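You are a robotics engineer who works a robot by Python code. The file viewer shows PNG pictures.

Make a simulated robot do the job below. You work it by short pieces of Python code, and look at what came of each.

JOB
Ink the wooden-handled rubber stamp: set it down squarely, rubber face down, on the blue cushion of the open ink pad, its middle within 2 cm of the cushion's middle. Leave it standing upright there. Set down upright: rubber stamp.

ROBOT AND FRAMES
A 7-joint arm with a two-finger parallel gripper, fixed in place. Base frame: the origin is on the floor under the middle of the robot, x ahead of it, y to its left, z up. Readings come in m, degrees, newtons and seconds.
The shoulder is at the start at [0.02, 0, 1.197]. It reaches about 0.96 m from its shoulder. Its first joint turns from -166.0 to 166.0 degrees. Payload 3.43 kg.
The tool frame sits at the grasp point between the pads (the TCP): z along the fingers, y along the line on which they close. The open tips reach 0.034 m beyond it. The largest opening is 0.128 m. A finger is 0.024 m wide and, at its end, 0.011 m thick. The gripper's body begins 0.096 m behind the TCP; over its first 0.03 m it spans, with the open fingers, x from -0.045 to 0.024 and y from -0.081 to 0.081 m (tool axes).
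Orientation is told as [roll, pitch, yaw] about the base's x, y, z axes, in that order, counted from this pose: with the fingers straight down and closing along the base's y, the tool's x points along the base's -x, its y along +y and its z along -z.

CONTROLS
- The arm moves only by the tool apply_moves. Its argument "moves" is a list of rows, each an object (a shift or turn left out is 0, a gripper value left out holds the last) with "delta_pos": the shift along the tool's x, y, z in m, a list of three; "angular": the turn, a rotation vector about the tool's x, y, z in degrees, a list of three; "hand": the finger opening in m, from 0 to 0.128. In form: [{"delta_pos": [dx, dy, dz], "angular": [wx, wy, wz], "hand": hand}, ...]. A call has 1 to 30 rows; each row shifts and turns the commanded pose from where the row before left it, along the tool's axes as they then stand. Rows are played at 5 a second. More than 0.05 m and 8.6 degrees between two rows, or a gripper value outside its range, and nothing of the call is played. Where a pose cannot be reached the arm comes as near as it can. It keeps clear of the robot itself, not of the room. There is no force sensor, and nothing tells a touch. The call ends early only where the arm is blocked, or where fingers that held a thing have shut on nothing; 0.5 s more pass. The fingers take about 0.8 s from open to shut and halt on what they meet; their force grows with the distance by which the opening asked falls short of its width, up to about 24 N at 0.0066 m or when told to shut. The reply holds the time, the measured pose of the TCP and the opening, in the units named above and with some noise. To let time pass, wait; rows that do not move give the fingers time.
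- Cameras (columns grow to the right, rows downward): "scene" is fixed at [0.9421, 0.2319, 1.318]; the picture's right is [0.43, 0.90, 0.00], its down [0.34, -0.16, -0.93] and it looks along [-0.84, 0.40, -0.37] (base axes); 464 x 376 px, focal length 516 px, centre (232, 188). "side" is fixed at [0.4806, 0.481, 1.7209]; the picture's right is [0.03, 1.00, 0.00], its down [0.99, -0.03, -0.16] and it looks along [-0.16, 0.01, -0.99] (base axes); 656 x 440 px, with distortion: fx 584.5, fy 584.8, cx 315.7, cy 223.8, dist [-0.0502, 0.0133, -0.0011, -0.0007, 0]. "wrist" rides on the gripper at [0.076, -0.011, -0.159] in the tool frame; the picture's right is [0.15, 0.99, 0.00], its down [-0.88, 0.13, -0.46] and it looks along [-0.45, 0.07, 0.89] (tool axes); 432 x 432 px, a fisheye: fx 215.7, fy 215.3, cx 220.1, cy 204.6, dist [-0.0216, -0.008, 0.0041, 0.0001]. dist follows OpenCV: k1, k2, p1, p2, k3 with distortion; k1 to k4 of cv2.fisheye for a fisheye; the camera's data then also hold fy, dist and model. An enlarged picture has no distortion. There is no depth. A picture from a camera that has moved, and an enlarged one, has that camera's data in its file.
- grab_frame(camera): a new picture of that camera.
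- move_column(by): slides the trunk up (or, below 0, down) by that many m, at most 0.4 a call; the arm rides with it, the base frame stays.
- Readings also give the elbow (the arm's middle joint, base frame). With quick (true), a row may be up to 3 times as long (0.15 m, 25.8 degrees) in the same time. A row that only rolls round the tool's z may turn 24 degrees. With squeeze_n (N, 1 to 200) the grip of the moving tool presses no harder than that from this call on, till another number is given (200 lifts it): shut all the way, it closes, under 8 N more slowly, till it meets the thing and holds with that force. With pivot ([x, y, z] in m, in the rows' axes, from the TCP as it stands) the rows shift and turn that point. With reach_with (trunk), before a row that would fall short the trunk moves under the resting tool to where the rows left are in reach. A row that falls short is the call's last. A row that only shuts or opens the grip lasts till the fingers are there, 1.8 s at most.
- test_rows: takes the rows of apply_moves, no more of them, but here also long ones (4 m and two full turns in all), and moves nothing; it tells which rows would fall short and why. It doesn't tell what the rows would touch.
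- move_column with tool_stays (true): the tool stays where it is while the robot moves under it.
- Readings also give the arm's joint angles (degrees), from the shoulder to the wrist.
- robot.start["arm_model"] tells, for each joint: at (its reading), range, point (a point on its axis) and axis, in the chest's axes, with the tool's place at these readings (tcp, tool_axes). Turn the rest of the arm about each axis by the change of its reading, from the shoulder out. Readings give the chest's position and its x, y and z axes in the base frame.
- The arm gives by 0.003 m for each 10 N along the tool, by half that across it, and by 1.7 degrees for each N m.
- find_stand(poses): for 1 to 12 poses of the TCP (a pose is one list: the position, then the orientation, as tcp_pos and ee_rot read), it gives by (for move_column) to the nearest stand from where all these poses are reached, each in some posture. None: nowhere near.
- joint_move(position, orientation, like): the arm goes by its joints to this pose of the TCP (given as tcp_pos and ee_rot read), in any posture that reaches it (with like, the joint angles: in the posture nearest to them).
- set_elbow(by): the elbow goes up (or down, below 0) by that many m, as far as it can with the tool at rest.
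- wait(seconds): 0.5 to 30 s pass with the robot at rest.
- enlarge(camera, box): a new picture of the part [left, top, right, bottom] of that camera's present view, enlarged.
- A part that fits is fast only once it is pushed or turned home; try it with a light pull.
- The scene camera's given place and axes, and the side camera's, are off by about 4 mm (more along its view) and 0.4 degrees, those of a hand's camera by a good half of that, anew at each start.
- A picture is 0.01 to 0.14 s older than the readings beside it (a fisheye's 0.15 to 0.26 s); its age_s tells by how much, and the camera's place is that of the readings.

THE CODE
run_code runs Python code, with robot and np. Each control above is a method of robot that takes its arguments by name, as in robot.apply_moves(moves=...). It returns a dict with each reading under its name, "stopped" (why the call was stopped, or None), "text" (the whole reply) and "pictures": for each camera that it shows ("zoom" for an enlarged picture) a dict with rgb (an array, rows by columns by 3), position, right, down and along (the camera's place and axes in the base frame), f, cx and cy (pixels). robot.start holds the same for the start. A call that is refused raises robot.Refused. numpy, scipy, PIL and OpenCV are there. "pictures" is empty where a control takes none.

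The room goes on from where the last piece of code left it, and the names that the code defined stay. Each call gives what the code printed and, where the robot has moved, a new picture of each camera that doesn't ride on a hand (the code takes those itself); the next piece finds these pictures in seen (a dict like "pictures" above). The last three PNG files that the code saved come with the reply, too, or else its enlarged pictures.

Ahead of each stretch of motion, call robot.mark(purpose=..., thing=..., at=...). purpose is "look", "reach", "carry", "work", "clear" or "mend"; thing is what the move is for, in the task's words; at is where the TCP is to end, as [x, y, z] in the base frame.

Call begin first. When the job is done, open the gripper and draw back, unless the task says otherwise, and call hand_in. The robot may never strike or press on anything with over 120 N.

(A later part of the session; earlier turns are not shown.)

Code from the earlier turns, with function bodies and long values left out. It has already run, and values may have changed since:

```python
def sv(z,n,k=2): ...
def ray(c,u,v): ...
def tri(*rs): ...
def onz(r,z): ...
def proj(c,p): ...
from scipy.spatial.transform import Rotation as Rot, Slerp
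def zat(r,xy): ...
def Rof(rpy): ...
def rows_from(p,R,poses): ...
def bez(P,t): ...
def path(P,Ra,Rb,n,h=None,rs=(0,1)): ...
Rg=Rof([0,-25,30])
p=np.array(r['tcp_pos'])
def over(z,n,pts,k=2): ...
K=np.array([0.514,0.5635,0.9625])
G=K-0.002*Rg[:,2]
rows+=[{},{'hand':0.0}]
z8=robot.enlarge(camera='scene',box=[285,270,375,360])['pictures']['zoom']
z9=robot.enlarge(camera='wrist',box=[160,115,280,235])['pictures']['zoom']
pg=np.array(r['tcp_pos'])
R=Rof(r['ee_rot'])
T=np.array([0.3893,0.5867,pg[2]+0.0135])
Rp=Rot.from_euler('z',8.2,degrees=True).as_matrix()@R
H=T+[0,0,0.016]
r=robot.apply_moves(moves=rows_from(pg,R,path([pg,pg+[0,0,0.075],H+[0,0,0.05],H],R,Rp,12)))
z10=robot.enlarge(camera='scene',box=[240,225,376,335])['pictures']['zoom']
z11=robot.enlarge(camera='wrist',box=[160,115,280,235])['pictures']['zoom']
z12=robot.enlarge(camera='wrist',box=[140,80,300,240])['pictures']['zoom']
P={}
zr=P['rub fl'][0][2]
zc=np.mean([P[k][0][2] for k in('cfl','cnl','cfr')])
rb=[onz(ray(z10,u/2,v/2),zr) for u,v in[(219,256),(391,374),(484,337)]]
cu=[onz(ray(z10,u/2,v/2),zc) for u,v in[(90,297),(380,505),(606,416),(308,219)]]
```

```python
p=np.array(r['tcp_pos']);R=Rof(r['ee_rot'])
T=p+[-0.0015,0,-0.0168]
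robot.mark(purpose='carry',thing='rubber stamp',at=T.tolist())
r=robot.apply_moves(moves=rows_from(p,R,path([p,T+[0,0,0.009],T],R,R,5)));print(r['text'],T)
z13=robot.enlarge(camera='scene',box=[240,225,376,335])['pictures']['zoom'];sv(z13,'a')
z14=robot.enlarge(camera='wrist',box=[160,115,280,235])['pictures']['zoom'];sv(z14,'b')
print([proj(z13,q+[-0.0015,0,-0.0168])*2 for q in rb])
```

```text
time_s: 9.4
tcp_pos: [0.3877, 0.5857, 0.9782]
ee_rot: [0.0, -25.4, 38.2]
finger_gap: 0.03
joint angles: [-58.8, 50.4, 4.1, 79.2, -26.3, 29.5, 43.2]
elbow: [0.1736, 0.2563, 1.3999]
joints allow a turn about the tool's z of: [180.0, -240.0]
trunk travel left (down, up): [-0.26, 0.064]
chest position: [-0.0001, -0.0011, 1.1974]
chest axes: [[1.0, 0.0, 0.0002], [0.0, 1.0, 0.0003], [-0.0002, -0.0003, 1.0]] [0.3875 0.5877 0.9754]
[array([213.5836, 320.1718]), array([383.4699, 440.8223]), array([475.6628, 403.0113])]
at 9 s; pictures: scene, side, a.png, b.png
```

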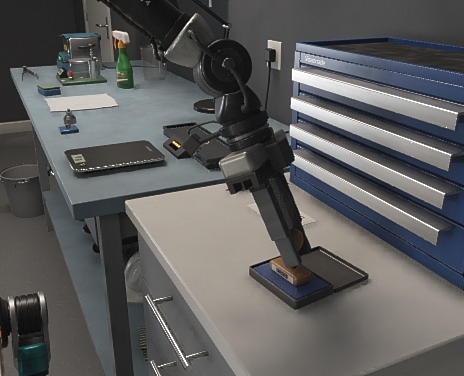

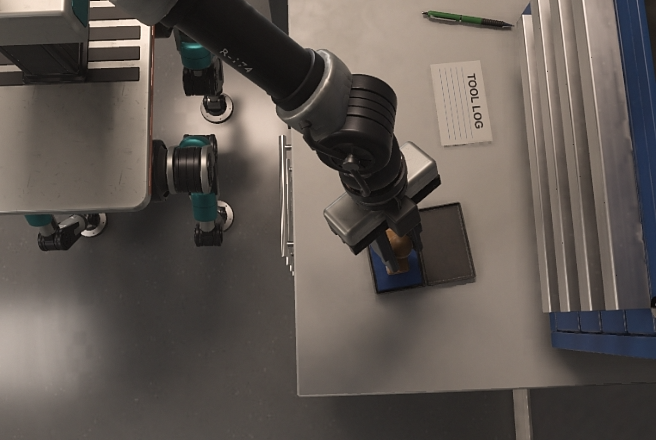

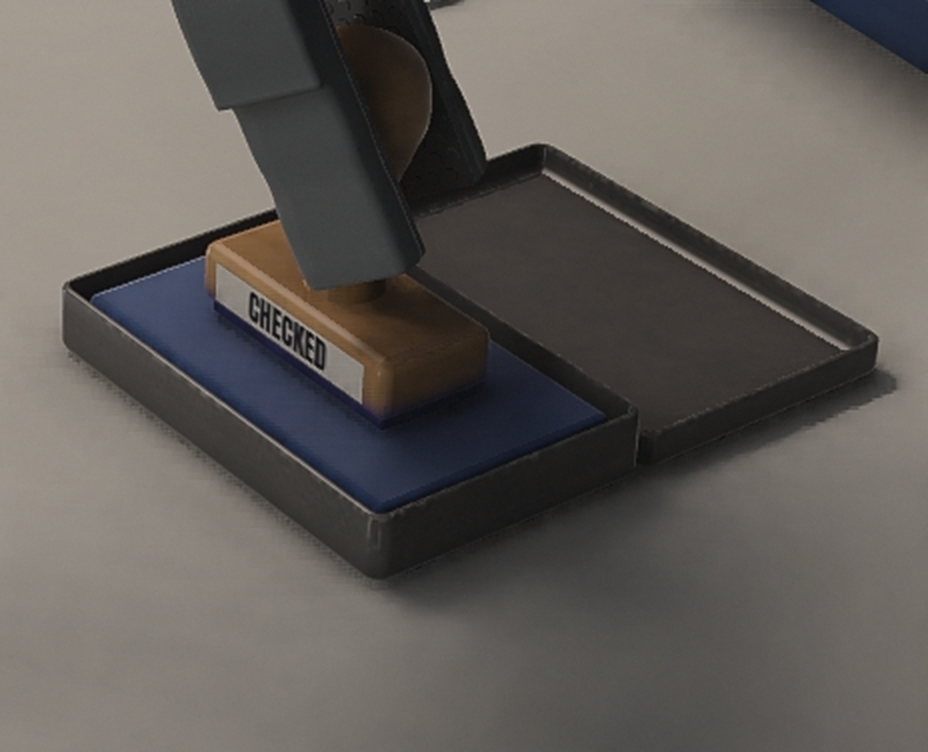

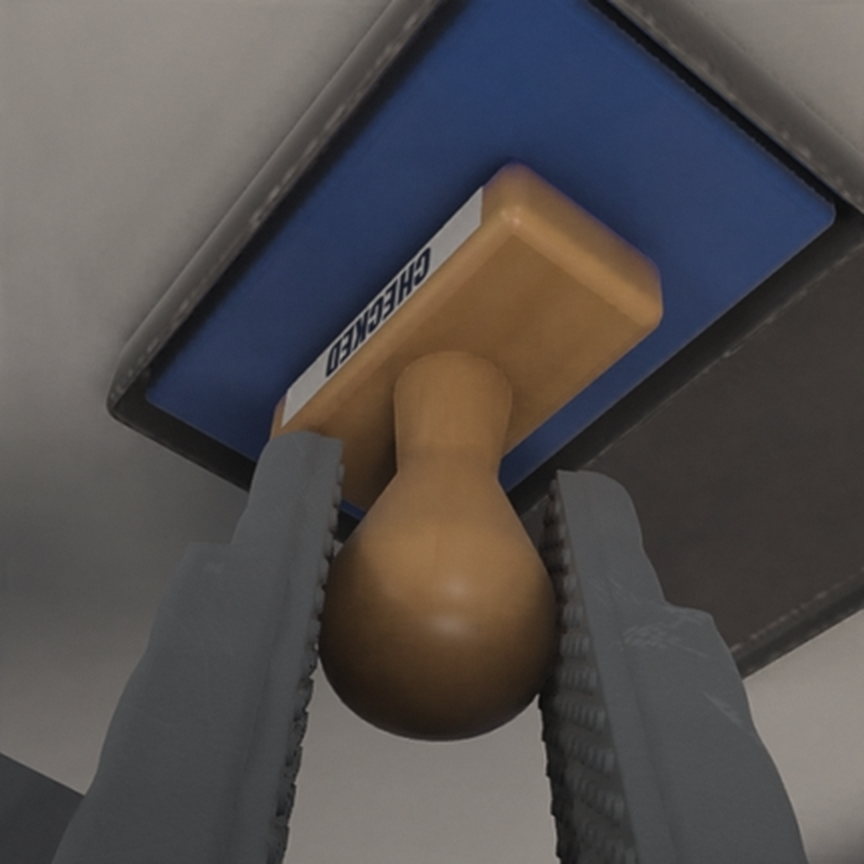

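```python
p=np.array(r['tcp_pos']);R=Rof(r['ee_rot'])
E=p-0.15*R[:,2]
robot.mark(purpose='clear',thing='rubber stamp',at=E.tolist())
r=robot.apply_moves(moves=[{'hand':0.07}]+rows_from(p,R,path([p,E],R,R,8)));print(r['text'])
z15=robot.enlarge(camera='scene',box=[240,215,376,325])['pictures']['zoom'];sv(z15,'a')
z16=robot.enlarge(camera='side',box=[345,195,495,305])['pictures']['zoom'];sv(z16,'b')
print(proj(z16,[0.3902,0.5922,0.978])*2)
```

```text
time_s: 12.0
tcp_pos: [0.3361, 0.5474, 1.11]
ee_rot: [0.1, -25.4, 38.2]
finger_gap: 0.0699
joint angles: [-59.4, 31.0, 6.5, 90.4, -23.4, 37.9, 42.0]
elbow: [0.126, 0.1858, 1.4887]
joints allow a turn about the tool's z of: [180.0, -240.0]
trunk travel left (down, up): [-0.26, 0.064]
chest position: [-0.0, -0.0008, 1.1973]
chest axes: [[1.0, 0.0, 0.0], [0.0, 1.0, 0.0], [0.0, 0.0, 1.0]]
[492.1011 409.3178]
at 12 s; pictures: scene, side, a.png, b.png
```

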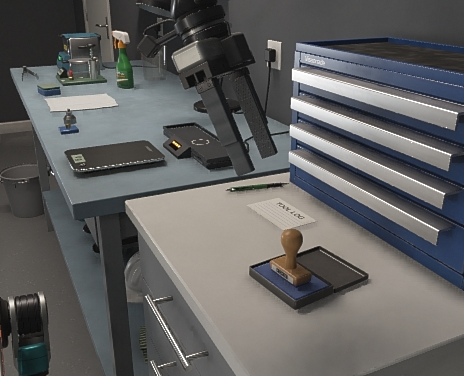

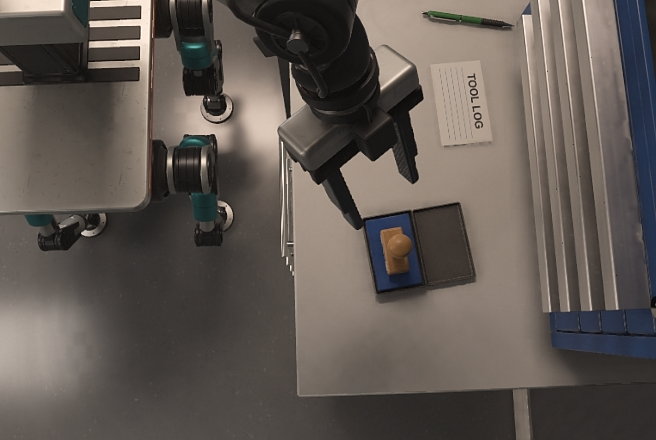

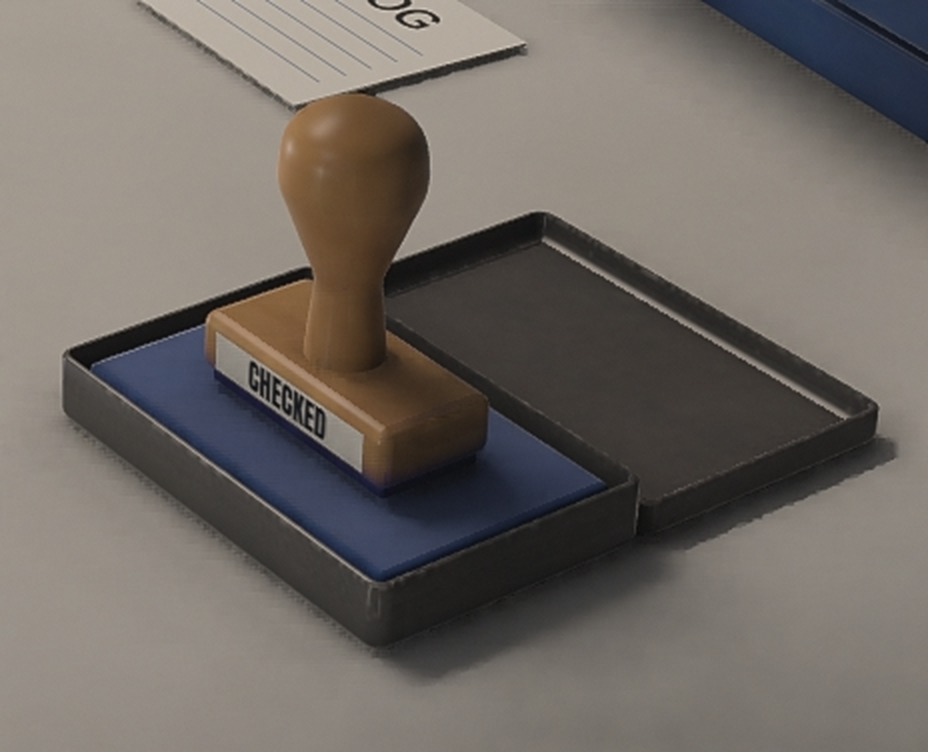

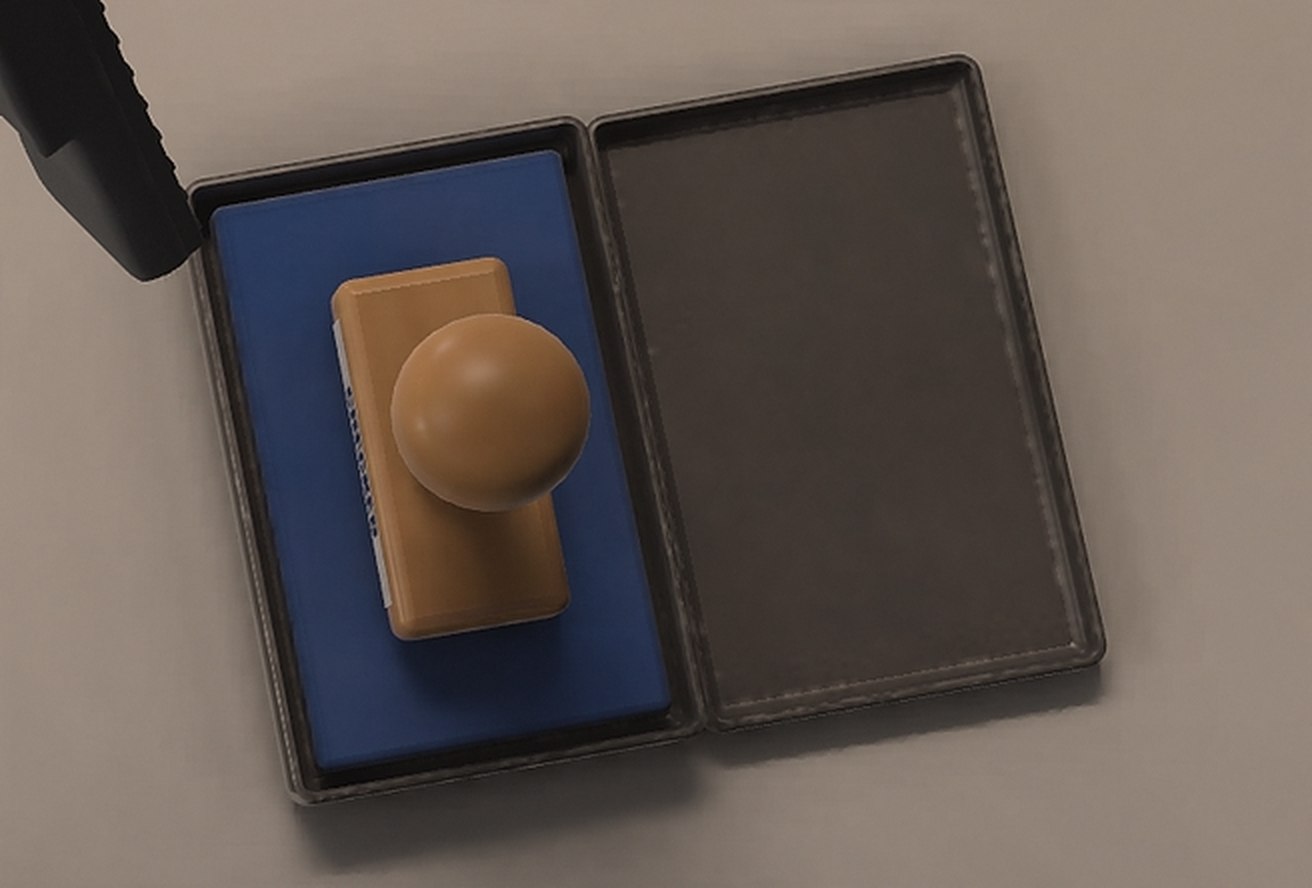

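Request:
hand_in()

```text
Handed in.
```

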